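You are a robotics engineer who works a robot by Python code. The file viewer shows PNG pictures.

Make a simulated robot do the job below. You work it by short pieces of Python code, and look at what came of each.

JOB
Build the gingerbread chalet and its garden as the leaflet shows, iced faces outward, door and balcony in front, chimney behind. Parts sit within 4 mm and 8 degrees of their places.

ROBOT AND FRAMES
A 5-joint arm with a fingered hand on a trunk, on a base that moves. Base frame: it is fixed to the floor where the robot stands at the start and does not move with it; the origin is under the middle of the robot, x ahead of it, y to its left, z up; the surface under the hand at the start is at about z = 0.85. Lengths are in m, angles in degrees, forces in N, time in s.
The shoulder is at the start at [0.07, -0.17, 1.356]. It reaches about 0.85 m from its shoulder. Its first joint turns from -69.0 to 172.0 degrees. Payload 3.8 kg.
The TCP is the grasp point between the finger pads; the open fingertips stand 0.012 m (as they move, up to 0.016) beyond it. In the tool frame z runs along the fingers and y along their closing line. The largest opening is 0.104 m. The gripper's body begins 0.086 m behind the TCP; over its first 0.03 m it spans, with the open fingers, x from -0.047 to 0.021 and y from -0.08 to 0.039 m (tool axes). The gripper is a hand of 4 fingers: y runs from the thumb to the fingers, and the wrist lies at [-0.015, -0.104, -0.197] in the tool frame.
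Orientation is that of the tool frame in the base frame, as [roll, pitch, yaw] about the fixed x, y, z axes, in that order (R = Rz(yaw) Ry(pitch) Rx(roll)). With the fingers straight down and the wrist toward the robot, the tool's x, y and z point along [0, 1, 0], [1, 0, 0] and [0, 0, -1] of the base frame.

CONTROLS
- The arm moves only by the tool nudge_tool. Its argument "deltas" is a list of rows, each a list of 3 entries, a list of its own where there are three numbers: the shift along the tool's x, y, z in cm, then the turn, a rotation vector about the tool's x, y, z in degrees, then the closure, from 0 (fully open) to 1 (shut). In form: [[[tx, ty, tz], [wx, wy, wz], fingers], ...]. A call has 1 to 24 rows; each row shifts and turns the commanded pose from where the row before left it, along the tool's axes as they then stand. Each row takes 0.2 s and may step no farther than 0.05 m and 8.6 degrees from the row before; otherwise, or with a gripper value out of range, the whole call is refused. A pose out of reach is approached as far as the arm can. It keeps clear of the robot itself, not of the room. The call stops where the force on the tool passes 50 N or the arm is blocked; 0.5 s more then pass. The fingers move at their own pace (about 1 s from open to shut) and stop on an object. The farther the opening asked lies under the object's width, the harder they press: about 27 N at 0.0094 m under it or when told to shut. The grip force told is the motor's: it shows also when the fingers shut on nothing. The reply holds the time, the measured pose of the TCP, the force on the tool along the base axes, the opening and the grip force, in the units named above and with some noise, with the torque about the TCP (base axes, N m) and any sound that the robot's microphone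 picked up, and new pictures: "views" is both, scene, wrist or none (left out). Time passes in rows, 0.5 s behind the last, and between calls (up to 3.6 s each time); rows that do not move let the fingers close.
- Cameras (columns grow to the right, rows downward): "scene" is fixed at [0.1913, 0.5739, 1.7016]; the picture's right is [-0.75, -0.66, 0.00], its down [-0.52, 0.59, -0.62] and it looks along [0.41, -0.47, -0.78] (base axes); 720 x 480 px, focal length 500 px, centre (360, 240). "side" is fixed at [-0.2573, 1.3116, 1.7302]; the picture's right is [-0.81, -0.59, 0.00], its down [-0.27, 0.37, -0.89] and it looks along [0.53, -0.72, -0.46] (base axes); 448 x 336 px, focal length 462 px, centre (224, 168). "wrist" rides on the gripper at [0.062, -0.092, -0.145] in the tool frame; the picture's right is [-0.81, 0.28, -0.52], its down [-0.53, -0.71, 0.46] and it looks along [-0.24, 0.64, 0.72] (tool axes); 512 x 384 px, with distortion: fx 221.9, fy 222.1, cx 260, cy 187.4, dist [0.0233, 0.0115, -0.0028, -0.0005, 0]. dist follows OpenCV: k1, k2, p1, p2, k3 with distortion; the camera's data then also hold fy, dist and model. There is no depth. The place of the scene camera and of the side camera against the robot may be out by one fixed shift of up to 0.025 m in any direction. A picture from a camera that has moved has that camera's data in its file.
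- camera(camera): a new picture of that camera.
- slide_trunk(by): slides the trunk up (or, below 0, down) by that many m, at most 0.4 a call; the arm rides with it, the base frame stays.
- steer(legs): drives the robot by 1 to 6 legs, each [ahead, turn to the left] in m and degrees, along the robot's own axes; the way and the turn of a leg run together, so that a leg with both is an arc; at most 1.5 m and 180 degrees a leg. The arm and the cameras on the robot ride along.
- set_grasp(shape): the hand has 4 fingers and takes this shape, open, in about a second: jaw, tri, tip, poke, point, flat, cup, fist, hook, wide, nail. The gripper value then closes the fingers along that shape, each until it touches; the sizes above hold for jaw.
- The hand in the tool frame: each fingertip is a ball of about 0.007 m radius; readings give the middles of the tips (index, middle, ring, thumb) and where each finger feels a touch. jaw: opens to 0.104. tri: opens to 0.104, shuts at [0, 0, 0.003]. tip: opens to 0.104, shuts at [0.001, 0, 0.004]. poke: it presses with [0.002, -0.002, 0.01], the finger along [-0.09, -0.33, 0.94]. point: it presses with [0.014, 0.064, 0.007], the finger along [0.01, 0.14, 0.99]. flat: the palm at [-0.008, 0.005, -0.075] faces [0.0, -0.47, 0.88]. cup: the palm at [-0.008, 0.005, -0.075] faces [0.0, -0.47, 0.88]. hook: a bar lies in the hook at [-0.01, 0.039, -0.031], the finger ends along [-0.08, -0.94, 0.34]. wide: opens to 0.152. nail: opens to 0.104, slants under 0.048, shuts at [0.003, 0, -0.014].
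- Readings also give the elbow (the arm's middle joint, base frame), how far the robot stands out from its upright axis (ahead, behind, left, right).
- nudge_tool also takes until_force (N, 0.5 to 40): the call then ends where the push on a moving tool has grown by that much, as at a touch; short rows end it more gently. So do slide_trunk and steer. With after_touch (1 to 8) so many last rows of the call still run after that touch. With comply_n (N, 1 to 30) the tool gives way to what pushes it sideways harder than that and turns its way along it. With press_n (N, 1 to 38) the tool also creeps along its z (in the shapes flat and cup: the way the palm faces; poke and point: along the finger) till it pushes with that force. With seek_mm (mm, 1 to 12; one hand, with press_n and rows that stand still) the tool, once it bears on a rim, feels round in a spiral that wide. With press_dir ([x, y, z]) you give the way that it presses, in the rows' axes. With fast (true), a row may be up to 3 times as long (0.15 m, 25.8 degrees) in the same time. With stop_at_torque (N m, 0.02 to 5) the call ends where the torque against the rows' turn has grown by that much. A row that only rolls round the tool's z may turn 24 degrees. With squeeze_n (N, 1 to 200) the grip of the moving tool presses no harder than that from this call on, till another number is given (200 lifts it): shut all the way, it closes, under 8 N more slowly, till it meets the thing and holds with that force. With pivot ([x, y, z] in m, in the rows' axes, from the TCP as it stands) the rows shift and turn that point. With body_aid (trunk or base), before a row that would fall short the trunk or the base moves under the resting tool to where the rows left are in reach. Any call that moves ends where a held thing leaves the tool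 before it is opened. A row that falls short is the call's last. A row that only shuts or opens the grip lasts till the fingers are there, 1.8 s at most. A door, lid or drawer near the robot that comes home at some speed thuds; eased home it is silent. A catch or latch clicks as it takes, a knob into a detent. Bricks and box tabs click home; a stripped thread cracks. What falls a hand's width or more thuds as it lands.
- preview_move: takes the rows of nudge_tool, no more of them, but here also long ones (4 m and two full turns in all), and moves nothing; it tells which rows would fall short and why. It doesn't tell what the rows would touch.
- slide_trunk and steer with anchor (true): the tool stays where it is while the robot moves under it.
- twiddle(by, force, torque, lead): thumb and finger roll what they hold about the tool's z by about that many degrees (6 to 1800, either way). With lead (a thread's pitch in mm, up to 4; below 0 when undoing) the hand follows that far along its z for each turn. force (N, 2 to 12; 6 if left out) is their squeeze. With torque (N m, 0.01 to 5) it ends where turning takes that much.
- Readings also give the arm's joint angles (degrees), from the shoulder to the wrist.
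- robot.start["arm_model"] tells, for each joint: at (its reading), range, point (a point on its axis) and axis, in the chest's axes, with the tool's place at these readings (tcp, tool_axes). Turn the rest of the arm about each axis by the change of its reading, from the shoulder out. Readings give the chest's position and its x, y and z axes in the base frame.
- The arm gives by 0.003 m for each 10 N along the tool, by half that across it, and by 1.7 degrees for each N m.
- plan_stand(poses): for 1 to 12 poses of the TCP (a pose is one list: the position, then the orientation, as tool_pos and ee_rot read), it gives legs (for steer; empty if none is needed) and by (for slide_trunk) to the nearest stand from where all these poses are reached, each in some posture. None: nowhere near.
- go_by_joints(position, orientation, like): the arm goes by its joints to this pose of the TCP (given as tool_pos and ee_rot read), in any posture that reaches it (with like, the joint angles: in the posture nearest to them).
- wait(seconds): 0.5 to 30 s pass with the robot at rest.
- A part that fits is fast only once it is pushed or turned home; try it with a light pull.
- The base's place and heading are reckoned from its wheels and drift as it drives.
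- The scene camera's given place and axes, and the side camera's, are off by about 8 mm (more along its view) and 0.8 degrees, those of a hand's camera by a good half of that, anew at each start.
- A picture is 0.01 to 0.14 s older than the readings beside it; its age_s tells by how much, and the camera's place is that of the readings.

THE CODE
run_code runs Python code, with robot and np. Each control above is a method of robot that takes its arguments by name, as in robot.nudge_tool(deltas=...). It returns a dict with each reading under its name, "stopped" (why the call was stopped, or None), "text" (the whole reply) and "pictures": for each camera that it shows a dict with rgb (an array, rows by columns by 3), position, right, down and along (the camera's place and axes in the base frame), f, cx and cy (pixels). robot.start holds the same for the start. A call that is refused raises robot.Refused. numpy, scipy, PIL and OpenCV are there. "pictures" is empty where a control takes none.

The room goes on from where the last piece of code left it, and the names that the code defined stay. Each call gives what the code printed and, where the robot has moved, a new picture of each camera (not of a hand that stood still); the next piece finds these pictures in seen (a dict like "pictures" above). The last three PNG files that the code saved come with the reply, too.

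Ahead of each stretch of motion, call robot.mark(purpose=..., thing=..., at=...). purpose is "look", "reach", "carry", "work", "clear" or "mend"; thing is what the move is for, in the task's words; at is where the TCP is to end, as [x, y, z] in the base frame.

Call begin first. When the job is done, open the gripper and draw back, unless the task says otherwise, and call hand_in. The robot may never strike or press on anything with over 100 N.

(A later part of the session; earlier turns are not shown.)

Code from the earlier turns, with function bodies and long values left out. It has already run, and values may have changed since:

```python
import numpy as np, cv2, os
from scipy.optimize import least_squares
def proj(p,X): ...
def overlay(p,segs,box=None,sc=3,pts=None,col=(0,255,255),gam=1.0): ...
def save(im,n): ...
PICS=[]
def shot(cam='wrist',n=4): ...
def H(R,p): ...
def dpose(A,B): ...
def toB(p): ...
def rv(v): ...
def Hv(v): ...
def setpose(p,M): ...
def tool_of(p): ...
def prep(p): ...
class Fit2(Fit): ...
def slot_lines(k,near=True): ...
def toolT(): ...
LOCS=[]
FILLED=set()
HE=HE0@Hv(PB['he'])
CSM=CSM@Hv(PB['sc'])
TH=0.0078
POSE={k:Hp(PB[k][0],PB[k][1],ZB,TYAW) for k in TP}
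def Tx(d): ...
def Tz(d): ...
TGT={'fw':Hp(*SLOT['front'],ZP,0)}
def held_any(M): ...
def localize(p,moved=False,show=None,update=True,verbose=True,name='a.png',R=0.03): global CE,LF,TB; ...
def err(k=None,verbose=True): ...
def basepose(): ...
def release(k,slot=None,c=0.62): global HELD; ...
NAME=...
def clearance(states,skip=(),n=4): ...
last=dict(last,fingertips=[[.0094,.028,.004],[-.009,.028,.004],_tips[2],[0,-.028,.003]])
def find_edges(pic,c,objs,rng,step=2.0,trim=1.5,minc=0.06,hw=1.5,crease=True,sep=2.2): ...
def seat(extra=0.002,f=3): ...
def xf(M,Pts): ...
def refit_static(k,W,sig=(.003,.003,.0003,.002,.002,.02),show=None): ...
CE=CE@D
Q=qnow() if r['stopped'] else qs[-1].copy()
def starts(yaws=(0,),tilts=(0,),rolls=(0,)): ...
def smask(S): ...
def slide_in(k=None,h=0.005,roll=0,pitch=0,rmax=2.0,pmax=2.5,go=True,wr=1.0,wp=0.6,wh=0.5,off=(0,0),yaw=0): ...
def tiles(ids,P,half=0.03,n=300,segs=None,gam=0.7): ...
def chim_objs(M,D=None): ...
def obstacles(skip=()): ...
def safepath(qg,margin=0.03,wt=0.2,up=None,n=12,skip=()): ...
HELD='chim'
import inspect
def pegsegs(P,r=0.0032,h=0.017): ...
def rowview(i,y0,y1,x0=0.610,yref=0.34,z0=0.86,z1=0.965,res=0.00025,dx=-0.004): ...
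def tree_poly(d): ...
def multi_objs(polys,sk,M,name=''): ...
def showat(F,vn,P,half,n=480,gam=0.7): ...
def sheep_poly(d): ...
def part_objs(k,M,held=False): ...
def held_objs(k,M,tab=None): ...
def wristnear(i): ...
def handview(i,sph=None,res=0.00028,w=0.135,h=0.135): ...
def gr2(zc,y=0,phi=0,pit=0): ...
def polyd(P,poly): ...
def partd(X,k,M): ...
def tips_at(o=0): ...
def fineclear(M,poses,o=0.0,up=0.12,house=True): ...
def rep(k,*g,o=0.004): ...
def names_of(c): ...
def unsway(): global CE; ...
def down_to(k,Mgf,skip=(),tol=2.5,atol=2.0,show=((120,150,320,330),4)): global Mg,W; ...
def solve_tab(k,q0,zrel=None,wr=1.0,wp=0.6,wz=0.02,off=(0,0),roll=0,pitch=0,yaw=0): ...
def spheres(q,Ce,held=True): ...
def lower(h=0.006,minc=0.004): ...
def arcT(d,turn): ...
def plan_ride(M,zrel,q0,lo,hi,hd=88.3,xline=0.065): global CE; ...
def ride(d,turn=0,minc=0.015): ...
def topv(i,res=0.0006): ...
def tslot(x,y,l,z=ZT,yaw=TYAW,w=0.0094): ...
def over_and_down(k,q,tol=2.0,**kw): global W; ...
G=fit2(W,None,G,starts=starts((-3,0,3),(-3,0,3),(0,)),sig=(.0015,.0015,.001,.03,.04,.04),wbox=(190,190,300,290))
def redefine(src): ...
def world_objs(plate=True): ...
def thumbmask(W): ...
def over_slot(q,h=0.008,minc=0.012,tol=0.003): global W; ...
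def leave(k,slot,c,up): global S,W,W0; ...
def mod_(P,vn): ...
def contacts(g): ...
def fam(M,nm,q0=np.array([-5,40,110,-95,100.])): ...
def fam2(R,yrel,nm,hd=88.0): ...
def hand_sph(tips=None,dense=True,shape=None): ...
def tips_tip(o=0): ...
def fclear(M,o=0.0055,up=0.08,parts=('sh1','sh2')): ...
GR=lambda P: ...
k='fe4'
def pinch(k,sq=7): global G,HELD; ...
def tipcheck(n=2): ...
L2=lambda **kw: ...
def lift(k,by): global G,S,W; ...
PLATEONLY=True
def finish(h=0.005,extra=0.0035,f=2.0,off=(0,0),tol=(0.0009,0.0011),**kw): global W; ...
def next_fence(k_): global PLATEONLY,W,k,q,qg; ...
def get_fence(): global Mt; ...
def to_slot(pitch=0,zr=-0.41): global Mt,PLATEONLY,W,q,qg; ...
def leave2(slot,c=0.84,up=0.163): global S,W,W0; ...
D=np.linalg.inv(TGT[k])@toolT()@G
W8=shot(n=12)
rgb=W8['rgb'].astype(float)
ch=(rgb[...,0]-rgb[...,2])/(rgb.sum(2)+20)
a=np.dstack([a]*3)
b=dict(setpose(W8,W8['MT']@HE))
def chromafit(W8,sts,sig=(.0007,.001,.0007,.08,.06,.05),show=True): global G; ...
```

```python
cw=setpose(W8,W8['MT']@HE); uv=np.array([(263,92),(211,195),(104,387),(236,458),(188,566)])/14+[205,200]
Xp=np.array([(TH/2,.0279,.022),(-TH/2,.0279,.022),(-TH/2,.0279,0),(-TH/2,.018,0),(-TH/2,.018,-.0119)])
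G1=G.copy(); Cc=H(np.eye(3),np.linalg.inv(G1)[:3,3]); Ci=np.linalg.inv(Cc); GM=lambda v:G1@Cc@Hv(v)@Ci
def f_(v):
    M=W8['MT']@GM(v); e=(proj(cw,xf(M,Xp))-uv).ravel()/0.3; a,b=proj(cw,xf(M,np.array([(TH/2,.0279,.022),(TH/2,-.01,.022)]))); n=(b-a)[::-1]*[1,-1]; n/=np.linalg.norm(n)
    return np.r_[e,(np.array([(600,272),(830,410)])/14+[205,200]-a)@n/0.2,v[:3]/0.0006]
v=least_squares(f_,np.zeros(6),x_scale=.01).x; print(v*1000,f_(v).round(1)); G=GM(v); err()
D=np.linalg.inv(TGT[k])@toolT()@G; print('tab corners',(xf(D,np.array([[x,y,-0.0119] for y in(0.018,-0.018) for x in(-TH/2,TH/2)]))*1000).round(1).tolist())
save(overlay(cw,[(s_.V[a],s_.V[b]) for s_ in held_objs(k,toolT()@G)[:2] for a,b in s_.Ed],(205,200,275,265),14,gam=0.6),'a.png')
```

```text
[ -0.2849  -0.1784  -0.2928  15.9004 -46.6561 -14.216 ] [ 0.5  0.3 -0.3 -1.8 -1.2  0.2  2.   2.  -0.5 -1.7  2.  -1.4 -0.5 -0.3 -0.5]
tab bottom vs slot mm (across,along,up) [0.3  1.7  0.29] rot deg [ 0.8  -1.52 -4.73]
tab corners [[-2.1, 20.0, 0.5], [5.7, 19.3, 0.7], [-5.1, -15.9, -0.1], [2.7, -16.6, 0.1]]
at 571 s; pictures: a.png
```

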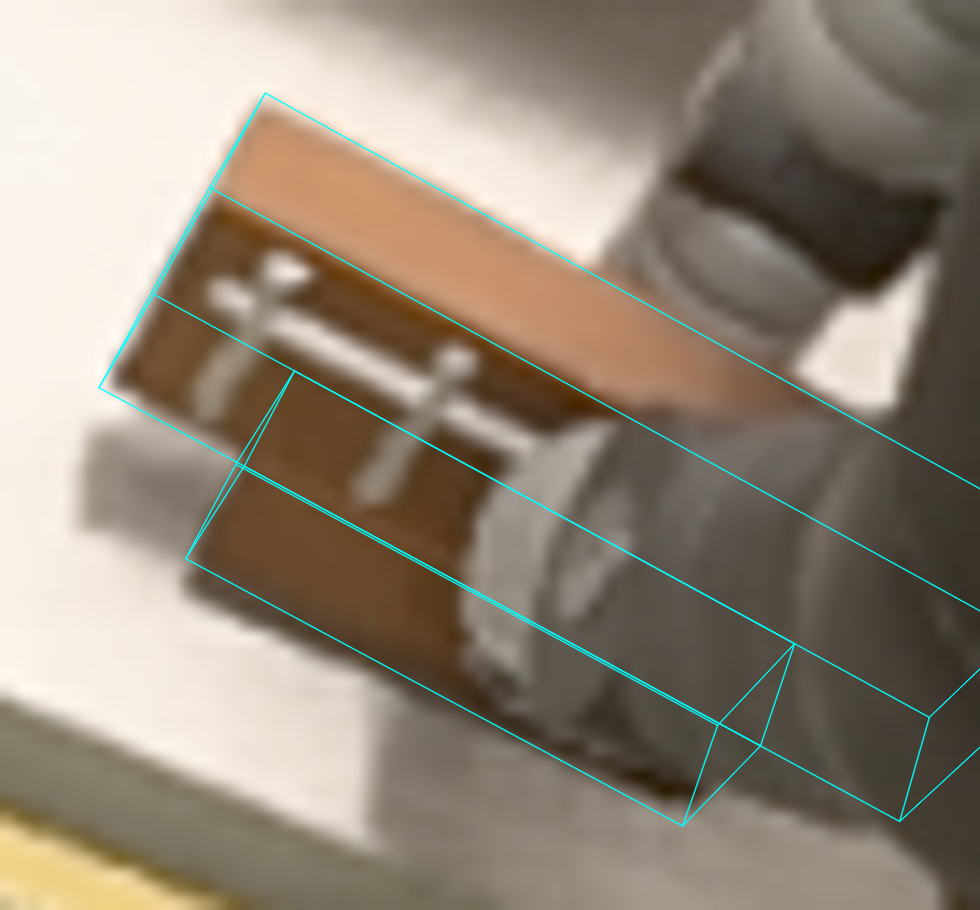

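```python
def setG(roll,pitch,yaw):
    global G
    c0=np.linalg.inv(G)[:3,3]; M=toolT()@G; R=TGT[HELD][:3,:3]@rv(np.radians([roll,pitch,yaw])); G=np.linalg.inv(toolT())@H(R,xf(M,c0)-R@c0)
def narrow(W8,sig=(.0006,.0008,.0006,.03,.02,.03)):
    global G
    Wm=thumbmask(W8); S_=shot('scene',8); smask(S_); MT=W8['MT']; G1=G.copy(); Cc=H(np.eye(3),np.linalg.inv(G1)[:3,3]); Ci=np.linalg.inv(Cc); cw=setpose(W8,MT@HE)
    F=Fit2({'g':(np.zeros(6),sig),'s':(np.zeros(3),[.0006]*3)},lambda P,vn:held_any(MT@G1@Cc@Hv(P['g'])@Ci),{'W':(Wm,lambda P:cw,0.2),'S':(S_,lambda P:setpose(S_,H(np.eye(3),P['s'])@CSM),0.3)})
    F.run((0.9,0.9,0.8,0.8),step=1.0,minc=0.04,sep=0); G=G1@Cc@Hv(F.P['g'])@Ci; print((F.P['g']*1000).round(1),(F.sd['g']*1000).round(1))
    u=proj(setpose(S_,CSM),(MT@G@np.array([0,0,0.01,1]))[:3])[0].astype(int)
    save(np.hstack([F.show('W',(205,200,265,265),12,gam=0.6),F.show('S',(u[0]-15,u[1]-15,u[0]+15,u[1]+15),26,gam=0.7)]),'b.png')
    D=np.linalg.inv(TGT[HELD])@toolT()@G; err(); print('tab corners',(xf(D,np.array([[x,y,-0.0119] for y in(0.018,-0.018) for x in(-TH/2,TH/2)]))*1000).round(1).tolist())
setG(1.8,-2.3,-2.1); err(); narrow(W8)
```

```text
tab bottom vs slot mm (across,along,up) [0.55 2.12 0.34] rot deg [ 1.8 -2.3 -2.1]
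[  0.3   0.3   0.4 -25.4  86.8  -6.3] [0.3 0.  0.4 2.9 3.9 4.9]
tab bottom vs slot mm (across,along,up) [-1.83  1.74  0.91] rot deg [ 0.44  2.7  -2.41]
tab corners [[-5.0, 19.9, 1.2], [2.8, 19.6, 0.8], [-6.5, -16.1, 1.0], [1.3, -16.4, 0.6]]
at 571 s; pictures: b.png
```

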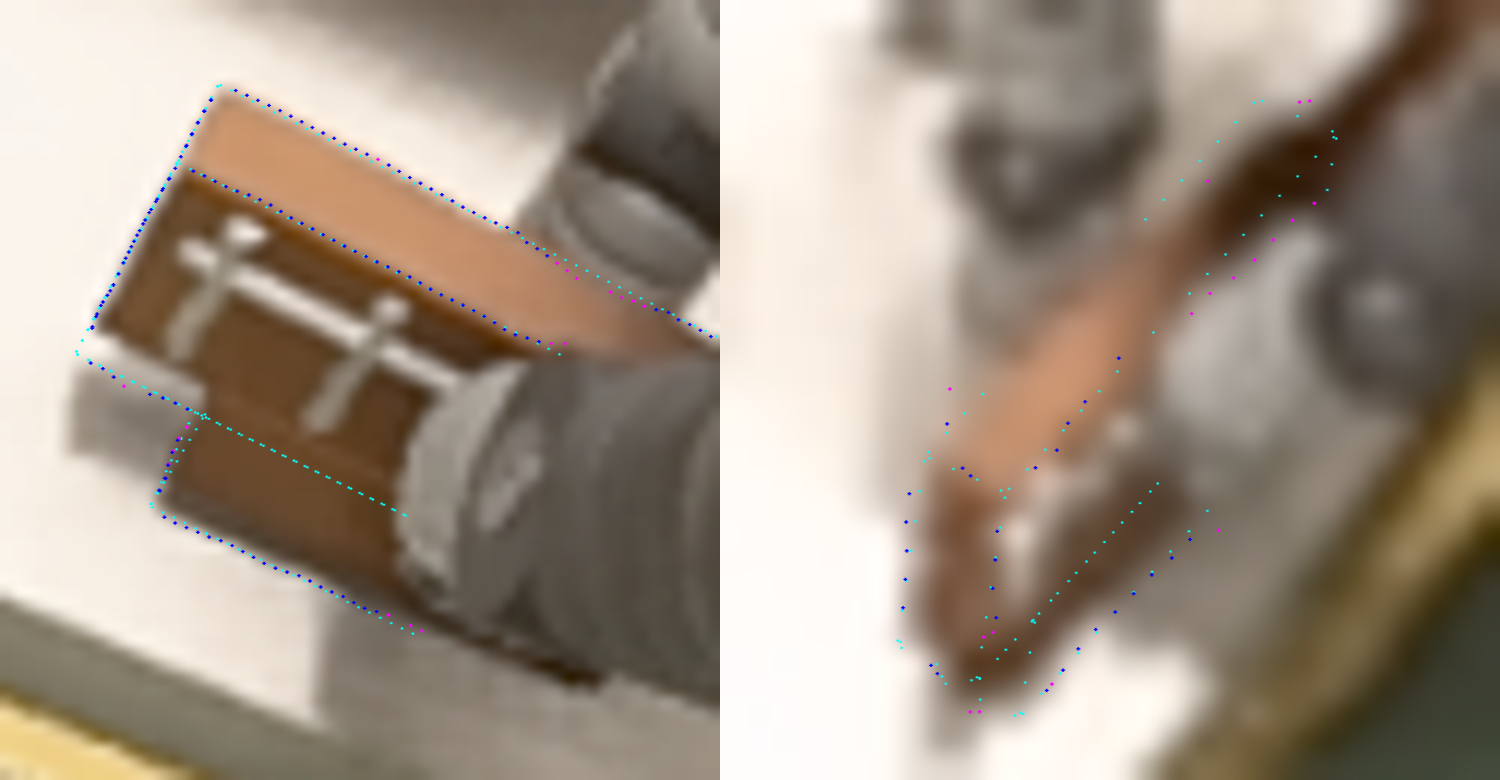

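```python
setG(1.8,-2.3,-2.4); err()
robot.mark(purpose='mend',thing=NAME[k],at=toB((TGT[k]@np.linalg.inv(G))[:3,3]))
slide_in(h=0.0045,off=(0.0001,0),roll=0.8,pitch=-2.8,yaw=-0.4); L2(sts=starts((-2,0,2),(-2,0,2),(-1.5,1.5)),sig=(.0007,.0007,.0006,.03,.03,.03)); tipcheck(1)
```

```text
tab bottom vs slot mm (across,along,up) [0.85 2.4  0.78] rot deg [ 1.8 -2.3 -2.4]
slide_in -> [0.1 0.  4.5] [ 0.8  -3.03 -0.4 ] [ -13.7   49.3  116.6 -100.3  105.9]
arm 3 rows; joints-cmd [ 0.  -0.1 -0.1  0.1 -0.3] F [0.5, 0.9, 0.0] gap 0.0024 
loc d [ 0.5 -0.4 -0.  -1.6  2.4 -1.5] sd [0.1 0.1 0.1 0.6 0.8 0.5] n 509 res 0.14 inl 0.97 | vs plan [ 0.23  0.25 -0.09 -0.04  0.07  0.18] tcp [ 0.529  -0.2363  0.9046]
held d [  0.1  -0.1   0.  -31.4  -0.4 -29.8] sd [0.3 0.1 0.4 3.8 3.7 4.5] score [92. 20.]
tab bottom vs slot mm (across,along,up) [ 0.52 -0.76  4.3 ] rot deg [-0.99 -2.97 -1.97]
touch in part [[3.7, -0.7, 15.0], [-4.3, -1.4, 15.5]] tips [[8.0, -0.7, 14.6], [-10.5, -2.1, 14.2]]
at 572 s; pictures: scene, wrist, side, b.png
```

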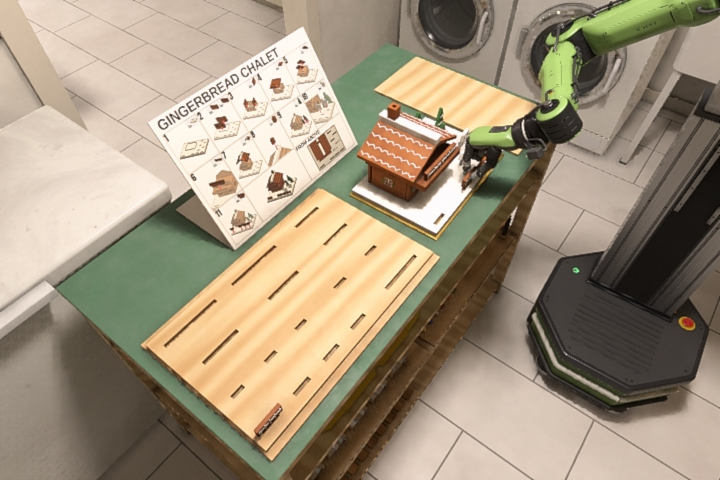

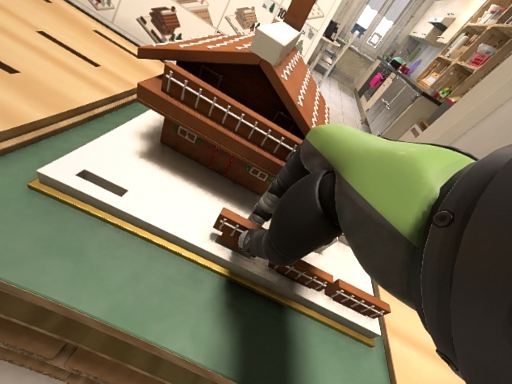

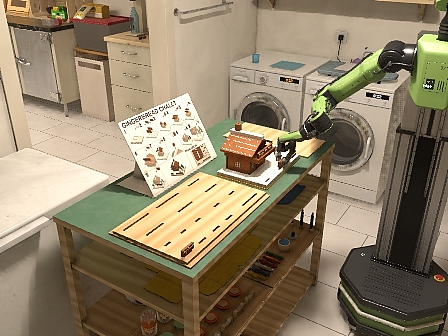

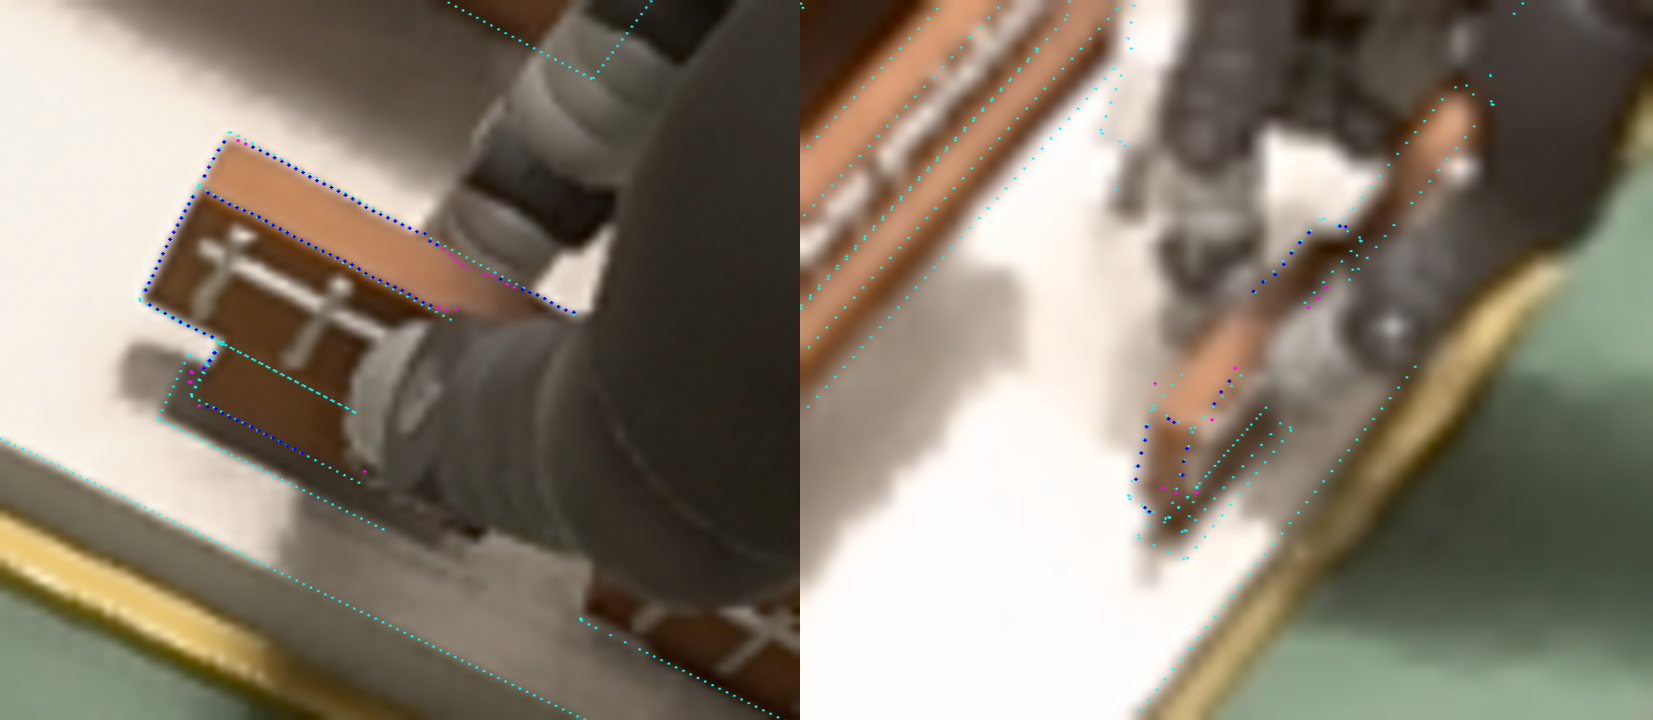

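```python
import inspect
print(err(), HELD, PLATEONLY, FILLED)
```

```text
tab bottom vs slot mm (across,along,up) [ 0.52 -0.76  4.3 ] rot deg [-0.99 -2.97 -1.97]
(array([ 0.0005, -0.0008,  0.0043]), array([-0.9927, -2.9661, -1.9696])) fe2 True {'right', 'left', 's2', 'front', 'back', 'f3', 't2', 's1', 'f4', 't3', 't1'}
at 572 s; pictures: none, as the robot has not moved
```

```python
robot.mark(purpose='carry',thing=NAME[k],at=toB((Tz(-0.016)@toolT())[:3,3]))
W=seat(0.0035,2.0)
save(overlay(setpose(W,W['MT']@HE),[],(195,190,295,280),8,gam=0.7),'a.png')
print(last.get('stopped'),last.get('force'))
```

```text
trunk -0.0197 F [-0.2, -0.7, 1.6] M [-0.02, -0.01, 0.02] gap 0.0021 up left 0.204 STOP after -0.0178: the force on the tool changed by as much as was asked; the c 
loc d [ 0.2  1.2  0.1 -4.6  1.  -3.1] sd [0.1 0.1 0.  0.7 0.9 0.6] n 506 res 0.11 inl 0.97 | vs plan [ 0.33  0.69  0.91 -0.16 -0.14 -0.2 ] tcp [ 0.5293 -0.2356  0.8877]
tab bottom vs slot mm (across,along,up) [  0.94  -0.15 -12.61] rot deg [-1.16 -3.11 -2.17]
the force on the tool changed by as much as was asked; the commanded pose is now the measured one None
at 574 s; pictures: scene, wrist, side, a.png
```

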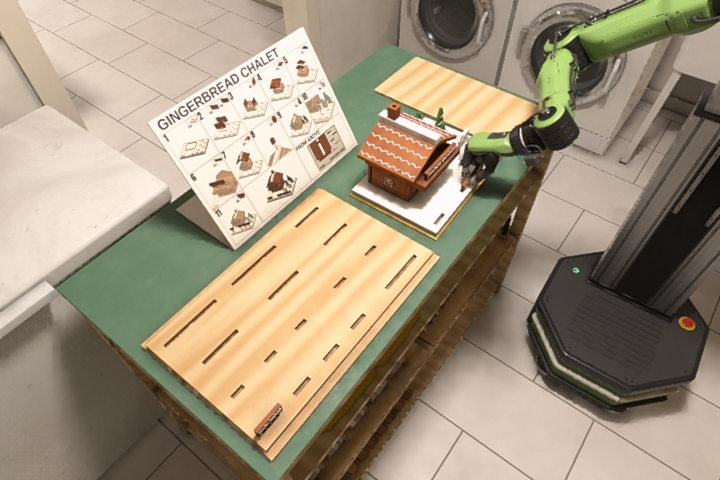

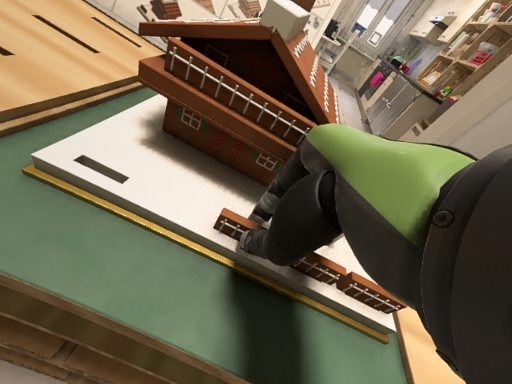

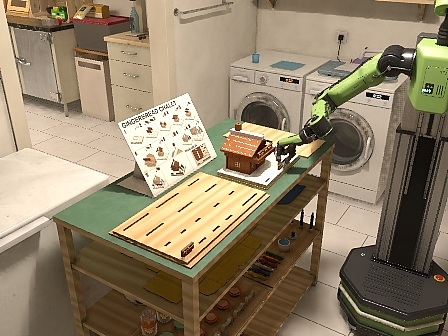

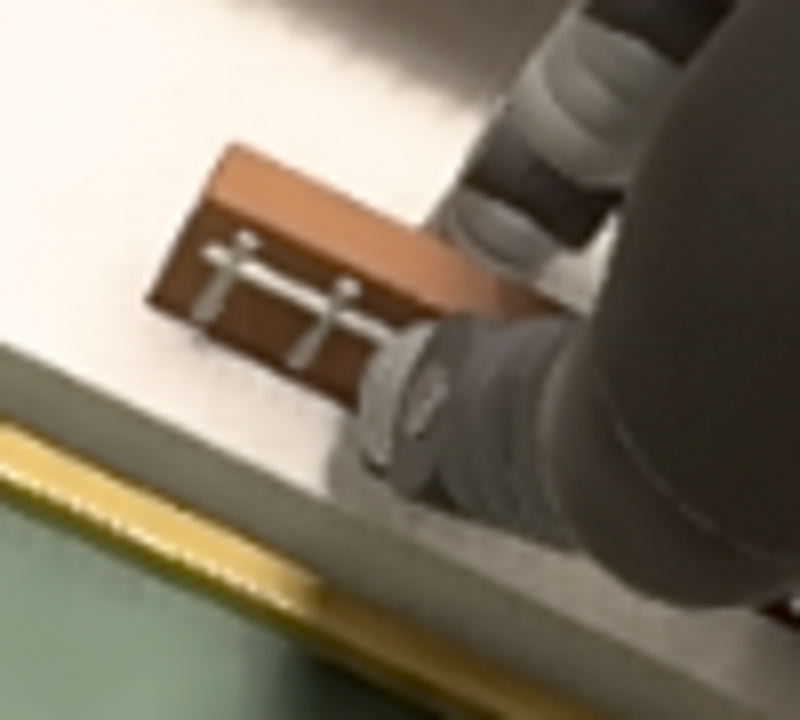

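```python
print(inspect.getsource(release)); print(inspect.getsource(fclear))
print('fclear',fclear(toolT(),0.0075),fclear(toolT(),0.006))
print(clearance([(Q,Tz(s_)@CE) for s_ in np.linspace(0.002,0.163,40)],(k,)))
```

```text
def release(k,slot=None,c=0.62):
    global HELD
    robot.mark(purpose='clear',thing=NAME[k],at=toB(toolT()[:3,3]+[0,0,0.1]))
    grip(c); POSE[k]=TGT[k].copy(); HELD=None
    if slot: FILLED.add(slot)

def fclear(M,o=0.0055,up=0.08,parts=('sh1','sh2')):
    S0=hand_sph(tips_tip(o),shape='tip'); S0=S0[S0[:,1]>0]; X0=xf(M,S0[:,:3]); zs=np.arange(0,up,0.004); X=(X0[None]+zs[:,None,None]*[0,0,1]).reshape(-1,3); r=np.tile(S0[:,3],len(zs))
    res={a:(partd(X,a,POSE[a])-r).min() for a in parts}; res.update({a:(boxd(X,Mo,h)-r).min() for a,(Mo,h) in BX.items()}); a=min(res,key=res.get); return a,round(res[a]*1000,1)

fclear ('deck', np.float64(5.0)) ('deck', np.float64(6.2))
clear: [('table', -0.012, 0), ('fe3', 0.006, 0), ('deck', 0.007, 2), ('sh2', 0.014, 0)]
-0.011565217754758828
at 574 s; pictures: none, as the robot has not moved
```

```python
leave2('f2',0.85)
print(dpose(POSE[k],TGT[k]).round(2))
save(overlay(setpose(W,W['MT']@HE),[],(100,60,400,300),3,gam=0.8),'a.png')
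```

```text
grip 0.85 gap 0.0169 Fg 0.1 F [0.18, 0.26, 0.21] M [-0.01, -0.02, 0.04] touch None  
loc d [-0.1 -0.2 -0.2 -4.9  0.5 -0.1] sd [0.1 0.1 0.  0.8 0.9 0.6] n 474 res 0.10 inl 0.96 | vs plan [-0.49 -0.48  0.02 -0.01  0.   -0.01] tcp [ 0.5288 -0.2361  0.8878]
clear: [('deck', 0.007, 5), ('table', 0.007, 0), ('rail', 0.013, 9), ('sh2', 0.015, 0)]
trunk 0.1630 F [-0.2, 0.4, 0.2] M [-0.05, -0.01, 0.01] gap 0.0168 up left 0.041  
loc d [ 0.1 -0.5 -0.  -0.9  0.9  3.8] sd [0.1 0.1 0.1 0.4 0.9 0.4] n 520 res 0.09 inl 0.97 | vs plan [ 0.7  -0.68 -0.67  0.24 -0.02  0.18] tcp [ 0.5295 -0.2368  1.0501]
fe2 vs target [-0.89 -1.14 -0.54  0.22  2.3   0.67] sd [ 0.3  0.2  0.2 10.8 12.8  6.5]
[ 0.89  1.14  0.54 -0.22 -2.3  -0.67]
at 577 s; pictures: scene, wrist, side, a.png
```

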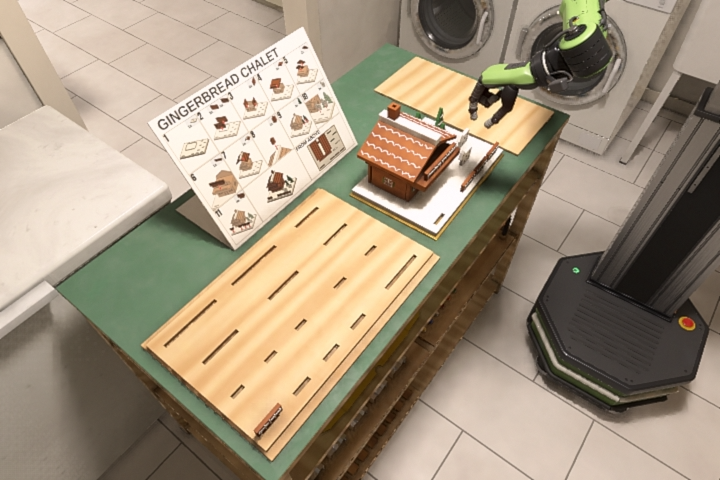

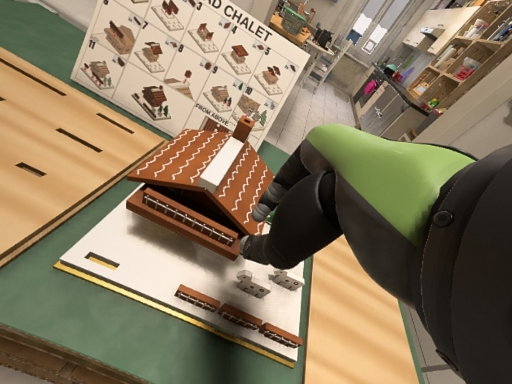

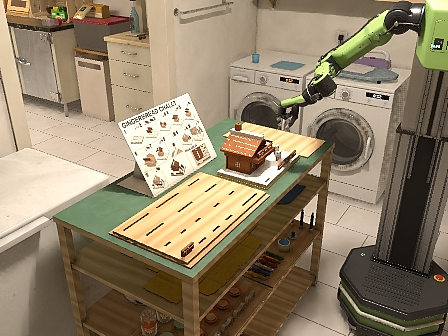

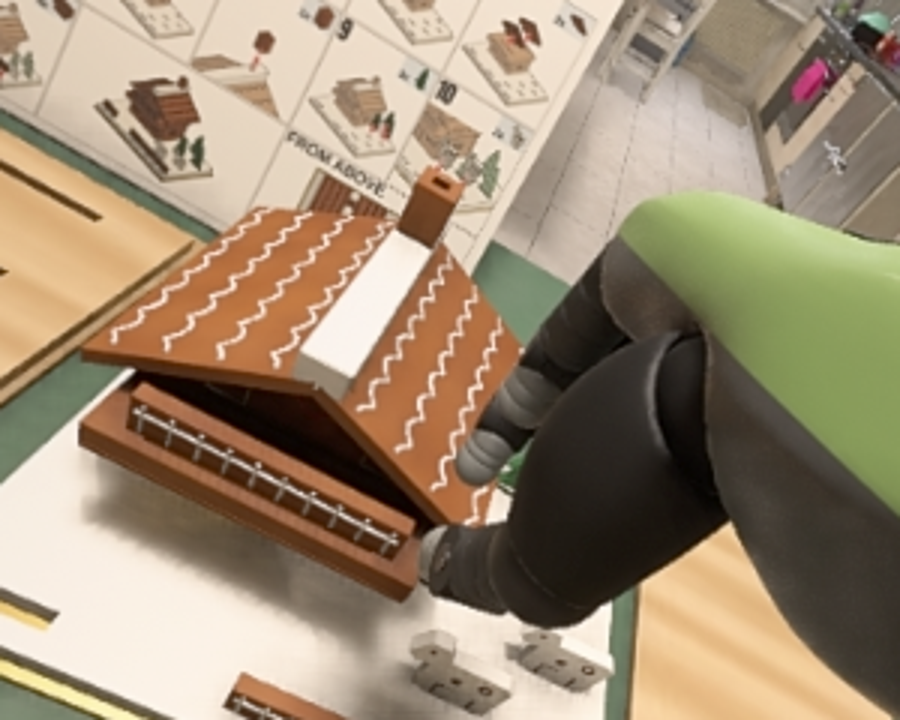

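```python
print(POSE['fe1'][:3,3], basepose())
d,turn,qg_=plan_ride(GR(POSE['fe1']),-0.40,np.array([-19,51,120,-100,112.]),0.30,0.40,hd=89.8,xline=0.04)
print(d,turn,qg_)
```

```text
[0.5319 0.4293 0.871 ] [ 0.048 -0.609  1.445 90.738]
drive 0.000 q [-14.  50. 114. -99. 109.] zrel -0.400 xrel 0.364 yrel -0.498
leg 0.667 0 ends [ 0.039  0.058  1.444 90.738]
0.6669436902693153 0 [-14.3228  49.8038 114.4095 -98.7616 108.7528]
at 577 s; pictures: none, as the robot has not moved
```

```python
next_fence('fe1')
print(dpose(toolT(),GR(POSE[k])).round(1))
```

```text
drive 0.000 q [-14.  50. 114. -99. 109.] zrel -0.400 xrel 0.364 yrel -0.498
leg 0.667 0 ends [ 0.039  0.058  1.444 90.738]
clear: [('bar', 0.048, 3), ('slab1', 0.055, 4), ('slab-1', 0.055, 4), ('rail', 0.079, 0)]
drove [0.681 0.003] -0.3  
coarse [75.2601 -0.0015 -0.015   0.03  ] of 624
loc d [ -2.2 -13.5   0.   -0.4   0.3  11.3] sd [0.2 0.5 0.7 2.  1.5 2. ] n 90 res 0.13 inl 0.96 | vs plan [ -2.91 -13.92   0.13  -0.12  -0.08   0.59] tcp [0.5165 0.4277 1.0496]
sway [-0.1  1.7 -0.6]
base [ 0.037  0.051  1.444 91.025]
[-13.4  49.5 113.1 -98.3 108.1] -0.15090681978794734 [ 0.3673 -0.5023 -0.4017] [-0.898, 0.042]
[  15.6    1.6 -159.3    1.1   -0.2   -2.6]
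at 581 s; pictures: scene, wrist, side
```

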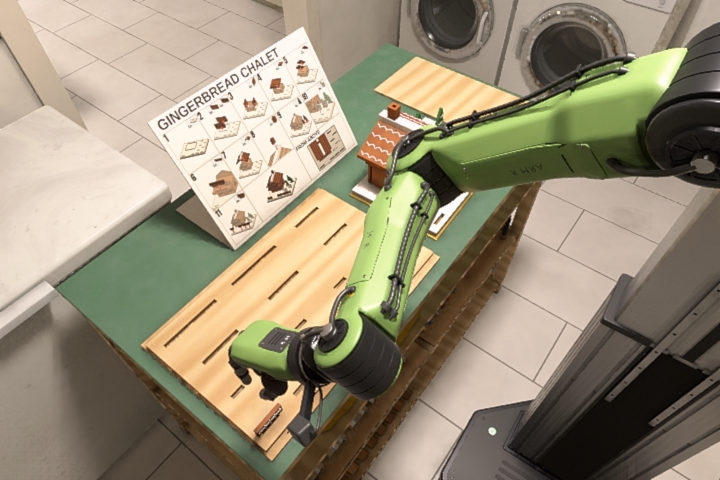

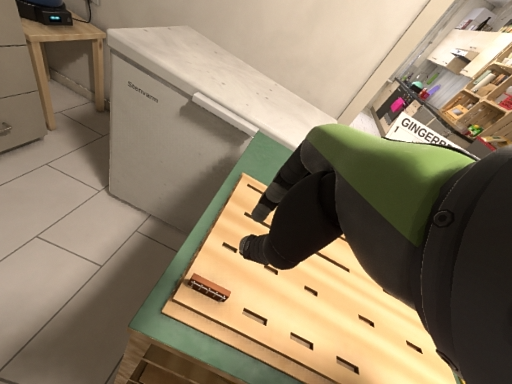

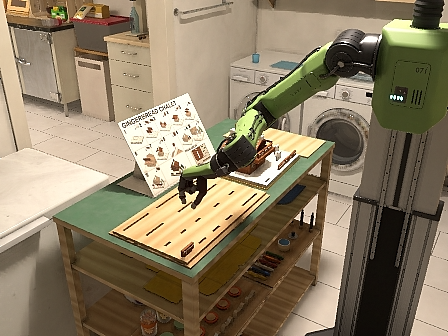

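```python
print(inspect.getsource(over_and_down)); 
print(get_fence())
```

```text
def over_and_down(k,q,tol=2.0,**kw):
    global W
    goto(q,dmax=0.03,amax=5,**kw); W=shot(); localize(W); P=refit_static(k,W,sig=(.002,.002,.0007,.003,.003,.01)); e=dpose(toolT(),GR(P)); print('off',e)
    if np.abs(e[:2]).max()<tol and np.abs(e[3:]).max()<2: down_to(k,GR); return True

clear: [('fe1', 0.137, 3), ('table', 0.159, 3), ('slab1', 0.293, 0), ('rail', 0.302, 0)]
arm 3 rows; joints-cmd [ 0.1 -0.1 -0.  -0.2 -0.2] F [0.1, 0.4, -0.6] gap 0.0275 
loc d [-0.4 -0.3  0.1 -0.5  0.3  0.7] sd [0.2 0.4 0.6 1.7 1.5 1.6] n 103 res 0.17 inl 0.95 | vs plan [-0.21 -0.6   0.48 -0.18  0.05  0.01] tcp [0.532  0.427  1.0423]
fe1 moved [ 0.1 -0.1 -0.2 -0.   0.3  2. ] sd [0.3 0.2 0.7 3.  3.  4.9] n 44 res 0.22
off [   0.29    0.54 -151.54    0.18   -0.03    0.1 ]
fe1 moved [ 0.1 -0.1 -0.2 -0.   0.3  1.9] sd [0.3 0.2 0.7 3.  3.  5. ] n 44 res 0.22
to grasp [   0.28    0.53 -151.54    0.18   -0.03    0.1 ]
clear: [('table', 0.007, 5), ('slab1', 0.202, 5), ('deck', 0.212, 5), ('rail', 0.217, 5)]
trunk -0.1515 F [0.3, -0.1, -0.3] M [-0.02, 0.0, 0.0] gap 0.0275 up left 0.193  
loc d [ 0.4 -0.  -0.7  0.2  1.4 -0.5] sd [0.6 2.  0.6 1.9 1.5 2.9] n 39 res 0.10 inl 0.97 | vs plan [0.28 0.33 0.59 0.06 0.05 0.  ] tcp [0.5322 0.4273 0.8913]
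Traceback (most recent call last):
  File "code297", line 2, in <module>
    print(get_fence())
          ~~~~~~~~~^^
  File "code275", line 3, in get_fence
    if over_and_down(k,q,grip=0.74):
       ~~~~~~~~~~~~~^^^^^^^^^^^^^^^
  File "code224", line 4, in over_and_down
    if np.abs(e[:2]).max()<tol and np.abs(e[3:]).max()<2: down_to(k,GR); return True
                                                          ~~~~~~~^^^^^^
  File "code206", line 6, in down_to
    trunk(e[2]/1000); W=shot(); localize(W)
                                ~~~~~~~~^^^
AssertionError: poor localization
at 584 s; pictures: scene, wrist, side
```

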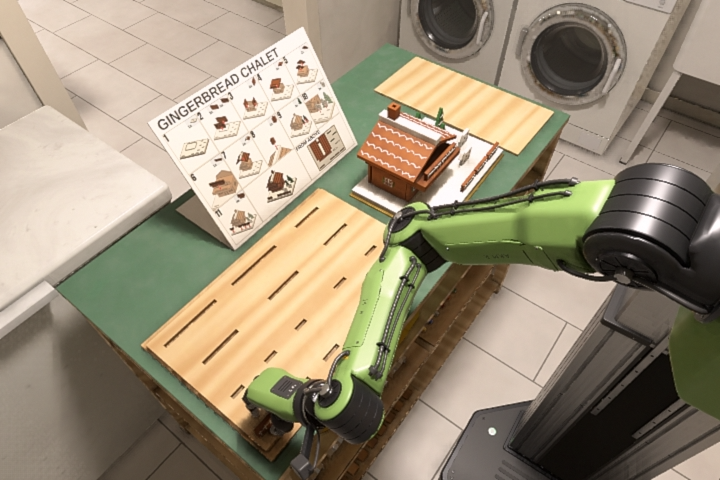

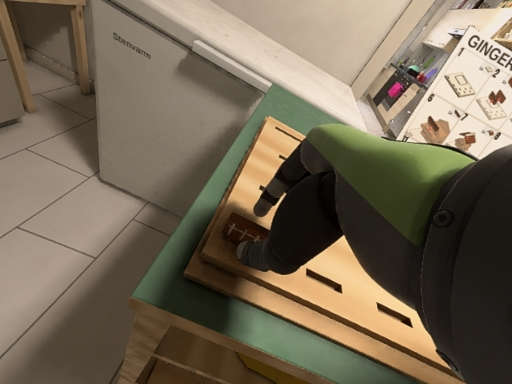

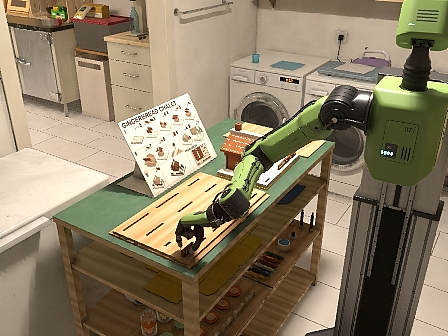

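```python
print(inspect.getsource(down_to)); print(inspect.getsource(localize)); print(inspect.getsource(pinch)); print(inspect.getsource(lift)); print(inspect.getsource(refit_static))
print(dpose(toolT(),GR(POSE[k])))
```

```text
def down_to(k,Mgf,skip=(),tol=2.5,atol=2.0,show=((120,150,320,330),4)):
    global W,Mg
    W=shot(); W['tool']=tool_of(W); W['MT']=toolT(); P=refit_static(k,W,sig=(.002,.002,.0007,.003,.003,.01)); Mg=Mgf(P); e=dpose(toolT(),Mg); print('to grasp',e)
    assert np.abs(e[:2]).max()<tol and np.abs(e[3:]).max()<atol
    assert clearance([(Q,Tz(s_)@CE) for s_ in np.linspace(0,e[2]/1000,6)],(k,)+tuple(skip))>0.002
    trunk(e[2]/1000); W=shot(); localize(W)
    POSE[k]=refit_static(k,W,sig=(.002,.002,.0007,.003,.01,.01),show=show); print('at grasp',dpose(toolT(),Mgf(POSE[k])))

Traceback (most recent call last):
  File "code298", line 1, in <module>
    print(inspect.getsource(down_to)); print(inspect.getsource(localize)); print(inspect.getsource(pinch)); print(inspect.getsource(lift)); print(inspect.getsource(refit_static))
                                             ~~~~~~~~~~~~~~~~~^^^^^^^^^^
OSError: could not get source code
at 584 s; pictures: none, as the robot has not moved
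```

```python
print(dpose(toolT(),GR(POSE[k])))
W=shot(); W['tool']=tool_of(W); W['MT']=toolT()
P=refit_static(k,W,sig=(.002,.002,.0007,.003,.01,.01),show=((180,170,320,290),6)); print('at grasp',dpose(toolT(),GR(P)))
```

```text
[ 0.21  0.6   0.15  0.18 -0.05 -0.01]
fe1 moved [-0.7 -0.  -0.1 -0.4 -0.3  4.3] sd [ 0.6  2.   0.7  3.  10.   7.9] n 14 res 0.07
at grasp [-0.48  0.62  0.08  0.16 -0.07  0.24]
at 584 s; pictures: c.png
```

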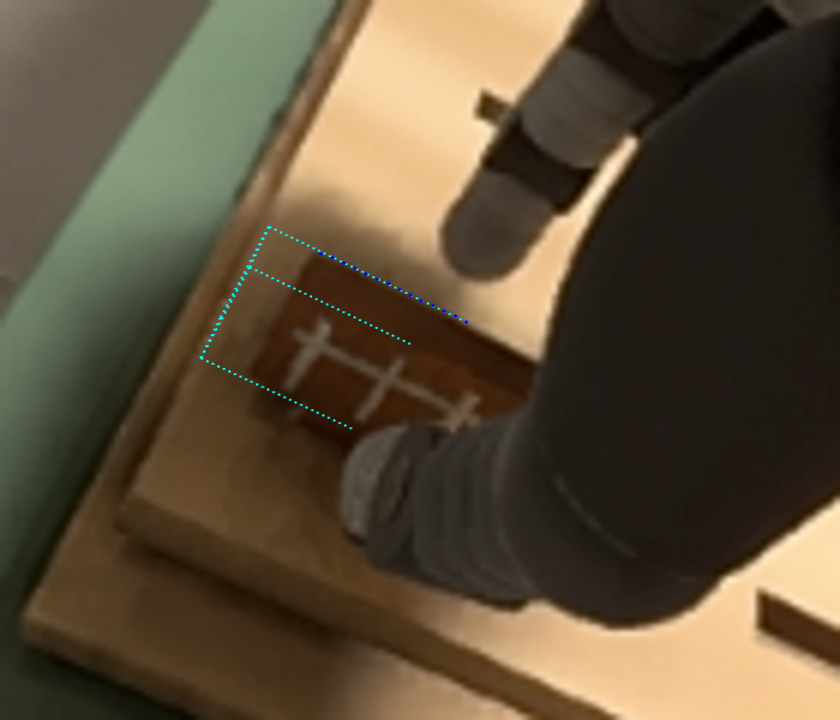

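```python
print(type(LOCS), LOCS.keys() if isinstance(LOCS,dict) else len(LOCS))
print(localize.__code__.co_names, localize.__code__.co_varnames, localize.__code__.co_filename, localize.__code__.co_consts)
for p in PICS[-7:]: print([x for x in p.keys() if not x.startswith('_')], p['rgb'].shape, p.get('MT',np.eye(4))[:3,3])
```

```text
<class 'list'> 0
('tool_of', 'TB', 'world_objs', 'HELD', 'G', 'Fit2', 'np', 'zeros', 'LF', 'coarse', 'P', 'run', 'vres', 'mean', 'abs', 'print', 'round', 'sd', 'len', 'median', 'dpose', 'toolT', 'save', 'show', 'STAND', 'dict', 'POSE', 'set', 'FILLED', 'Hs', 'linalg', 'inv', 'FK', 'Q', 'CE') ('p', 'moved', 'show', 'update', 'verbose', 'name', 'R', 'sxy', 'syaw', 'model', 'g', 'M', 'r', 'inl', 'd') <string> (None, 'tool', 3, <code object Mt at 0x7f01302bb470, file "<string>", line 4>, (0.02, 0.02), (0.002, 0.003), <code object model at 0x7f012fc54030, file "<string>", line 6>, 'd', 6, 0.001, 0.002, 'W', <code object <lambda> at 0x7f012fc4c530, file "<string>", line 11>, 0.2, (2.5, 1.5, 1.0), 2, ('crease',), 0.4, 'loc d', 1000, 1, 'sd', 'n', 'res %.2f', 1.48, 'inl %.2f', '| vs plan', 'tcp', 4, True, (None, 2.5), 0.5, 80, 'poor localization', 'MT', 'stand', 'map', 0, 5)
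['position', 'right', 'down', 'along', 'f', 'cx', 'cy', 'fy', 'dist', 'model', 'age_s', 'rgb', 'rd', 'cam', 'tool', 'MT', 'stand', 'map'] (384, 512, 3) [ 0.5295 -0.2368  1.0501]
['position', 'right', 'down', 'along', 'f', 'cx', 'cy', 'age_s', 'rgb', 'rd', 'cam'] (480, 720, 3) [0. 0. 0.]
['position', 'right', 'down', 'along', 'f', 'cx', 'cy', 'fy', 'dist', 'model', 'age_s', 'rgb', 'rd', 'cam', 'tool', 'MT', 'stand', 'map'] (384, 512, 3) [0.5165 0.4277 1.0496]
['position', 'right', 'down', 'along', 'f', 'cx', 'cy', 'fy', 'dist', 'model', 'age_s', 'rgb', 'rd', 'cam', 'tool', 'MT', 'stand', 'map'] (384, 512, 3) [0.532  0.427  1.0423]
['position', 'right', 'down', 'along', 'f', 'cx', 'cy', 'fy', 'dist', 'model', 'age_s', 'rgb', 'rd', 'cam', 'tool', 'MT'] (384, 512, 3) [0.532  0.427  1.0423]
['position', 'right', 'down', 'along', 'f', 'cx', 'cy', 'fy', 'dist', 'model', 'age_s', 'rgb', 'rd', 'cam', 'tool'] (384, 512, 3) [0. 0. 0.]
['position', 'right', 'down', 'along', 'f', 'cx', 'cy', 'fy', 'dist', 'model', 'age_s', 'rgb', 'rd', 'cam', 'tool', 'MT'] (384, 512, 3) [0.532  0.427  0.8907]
at 584 s; pictures: none, as the robot has not moved
```

```python
def drawmap(p,box,sc):
    c=setpose(p,p['MT']@HE)
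    objs=world_objs() if world_objs.__code__.co_argcount==0 else None
    F=Fit2({'g':(np.zeros(6),[1e-6]*6)},lambda P,vn:objs,{'W':(p,lambda P:c,0.2)}); F.run((1.5,))
    return F.show('W',box,sc)
try:
    save(drawmap(PICS[-3],(160,160,400,384),4),'a.png'); save(drawmap(PICS[-1],(160,100,440,340),4),'b.png')
except Exception as e: print(e)
```

```text
'NoneType' object is not iterable
at 584 s; pictures: none, as the robot has not moved
```

```python
def drawmap(p,box,sc):
    c=setpose(p,p['MT']@HE)
    objs=world_objs(True)
    F=Fit2({'g':(np.zeros(6),[1e-6]*6)},lambda P,vn:objs,{'W':(p,lambda P:c,0.2)}); F.run((1.5,))
    return F.show('W',box,sc)
save(drawmap(PICS[-3],(160,160,400,384),4),'a.png'); save(drawmap(PICS[-1],(160,100,440,340),4),'b.png')
```

```text
at 584 s; pictures: a.png, b.png
```

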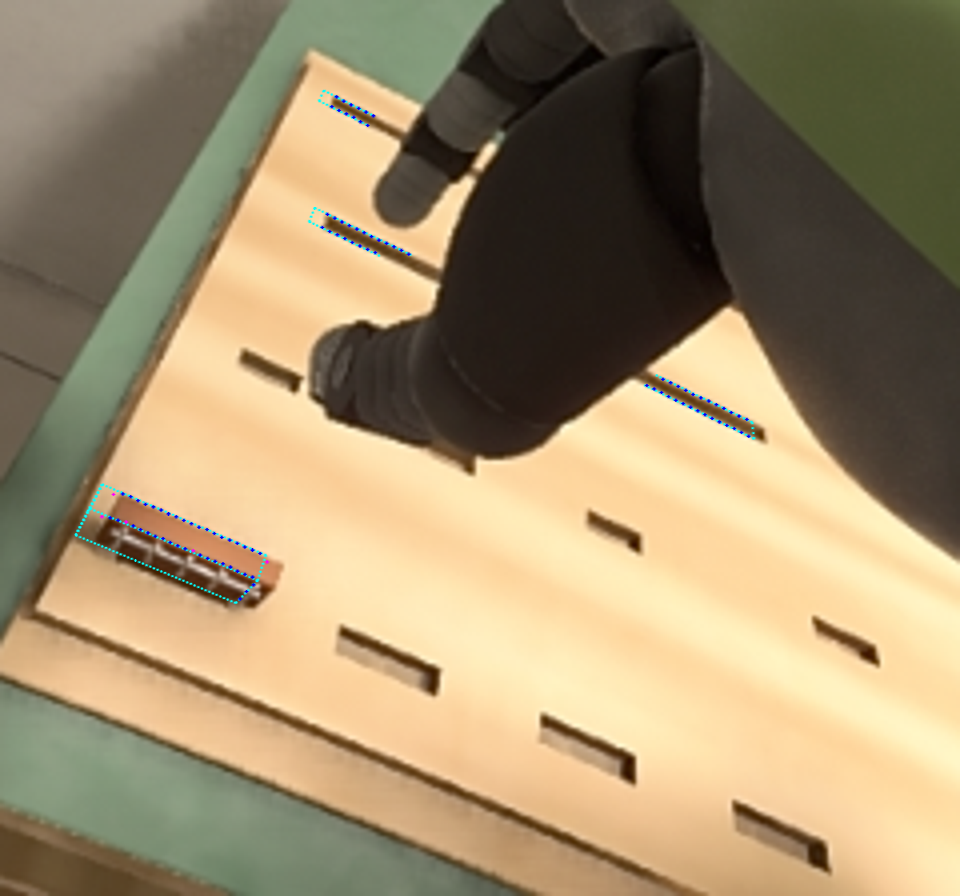

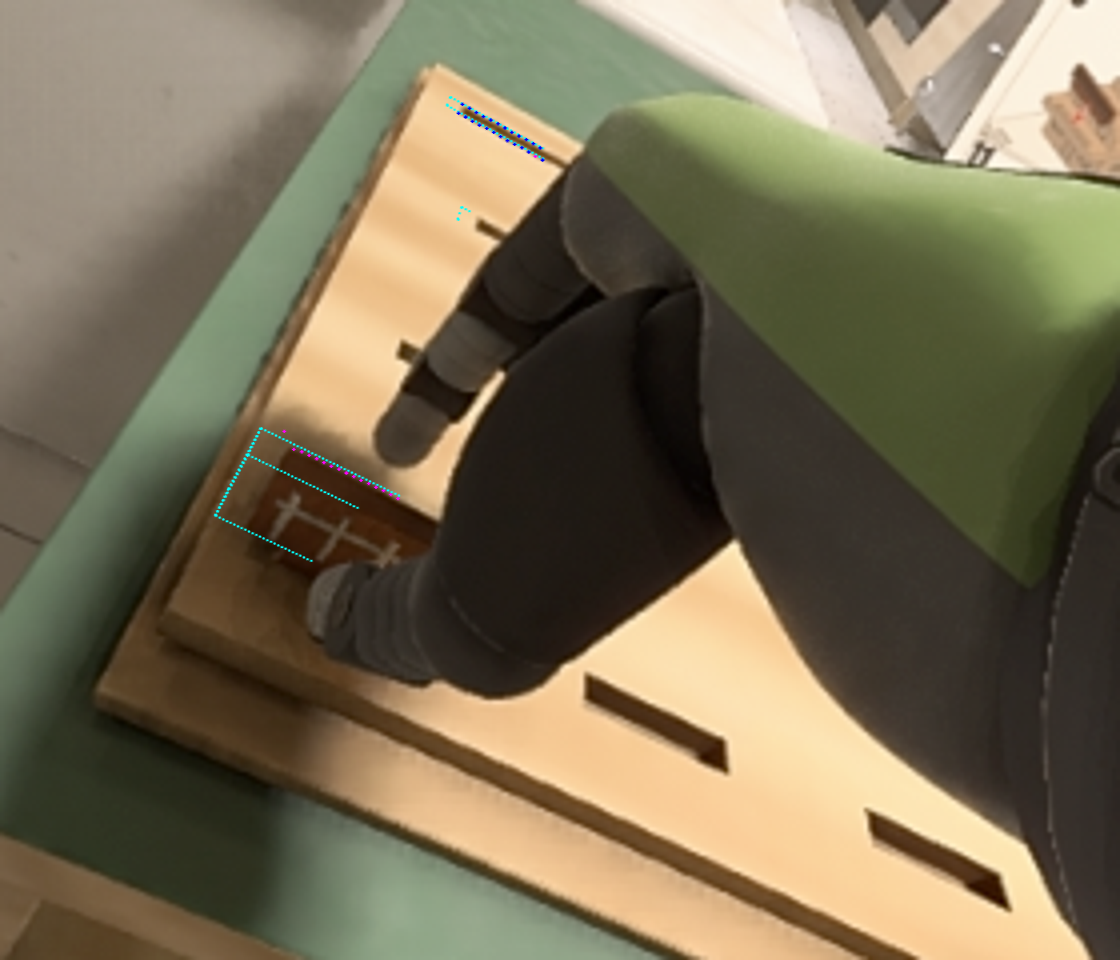

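```python
def refit_pic(p,M0,dy=(0.004,0.006,0.008,0.010)):
    objs=world_objs(True); best=None
    c0=M0[:3,3]; 
    def Mt_(P): return H(np.eye(3),c0)@Hv(P['d'])@H(np.eye(3),-c0)@M0
    for y in dy:
        F=Fit2({'d':(np.array([0,y,0,0,0,0.]),[.002,.01,.001,.002,.002,.004])},lambda P,vn:objs,{'W':(p,lambda P:setpose(p,Mt_(P)@HE),0.2)})
        F.P['d']=np.array([0,y,0,0,0,0.])
        F.run((2.5,1.5,1.0),crease=False)
        r=F.vres(F.P,'W'); sc=np.sum(np.exp(-(r/.35)**2)); print(y,(F.P['d']*1000).round(1),(F.sd['d']*1000).round(1),len(r),round(sc))
        if best is None or sc>best[0]: best=(sc,F,Mt_(F.P))
    return best
sc,F1,M1=refit_pic(PICS[-3],PICS[-3]['MT']); save(F1.show('W',(160,160,400,384),4),'a.png')
sc,F2,M2=refit_pic(PICS[-1],PICS[-1]['MT']); save(F2.show('W',(160,100,440,340),4),'b.png')
```

```text
0.004 [ 0.5  6.  -0.4  1.9  0.   1.9] [0.2 0.3 0.6 1.1 1.4 1. ] 89 80
0.006 [ 0.5  6.  -0.4  1.9  0.   1.9] [0.2 0.3 0.6 1.1 1.4 1. ] 89 80
0.008 [ 0.5  6.  -0.4  1.9  0.   1.9] [0.2 0.3 0.6 1.1 1.4 1. ] 89 80
0.01 [ 0.5  6.  -0.4  1.9  0.   1.9] [0.2 0.3 0.6 1.1 1.4 1. ] 89 80
0.004 [ 0.7  3.4  0.2  0.1  0.  -0.8] [0.6 9.9 0.6 1.9 1.5 3.8] 39 36
0.006 [ 0.8  5.4  0.2  0.1  0.  -0.8] [0.6 9.9 0.6 1.9 1.5 3.8] 39 35
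0.008 [ 0.8  7.4  0.2  0.2  0.  -0.7] [0.6 9.9 0.6 1.9 1.5 3.8] 36 33
0.01 [ 0.9  9.3  0.2  0.2  0.  -0.7] [0.6 9.9 0.6 1.9 1.5 3.8] 33 31
at 584 s; pictures: a.png, b.png
```

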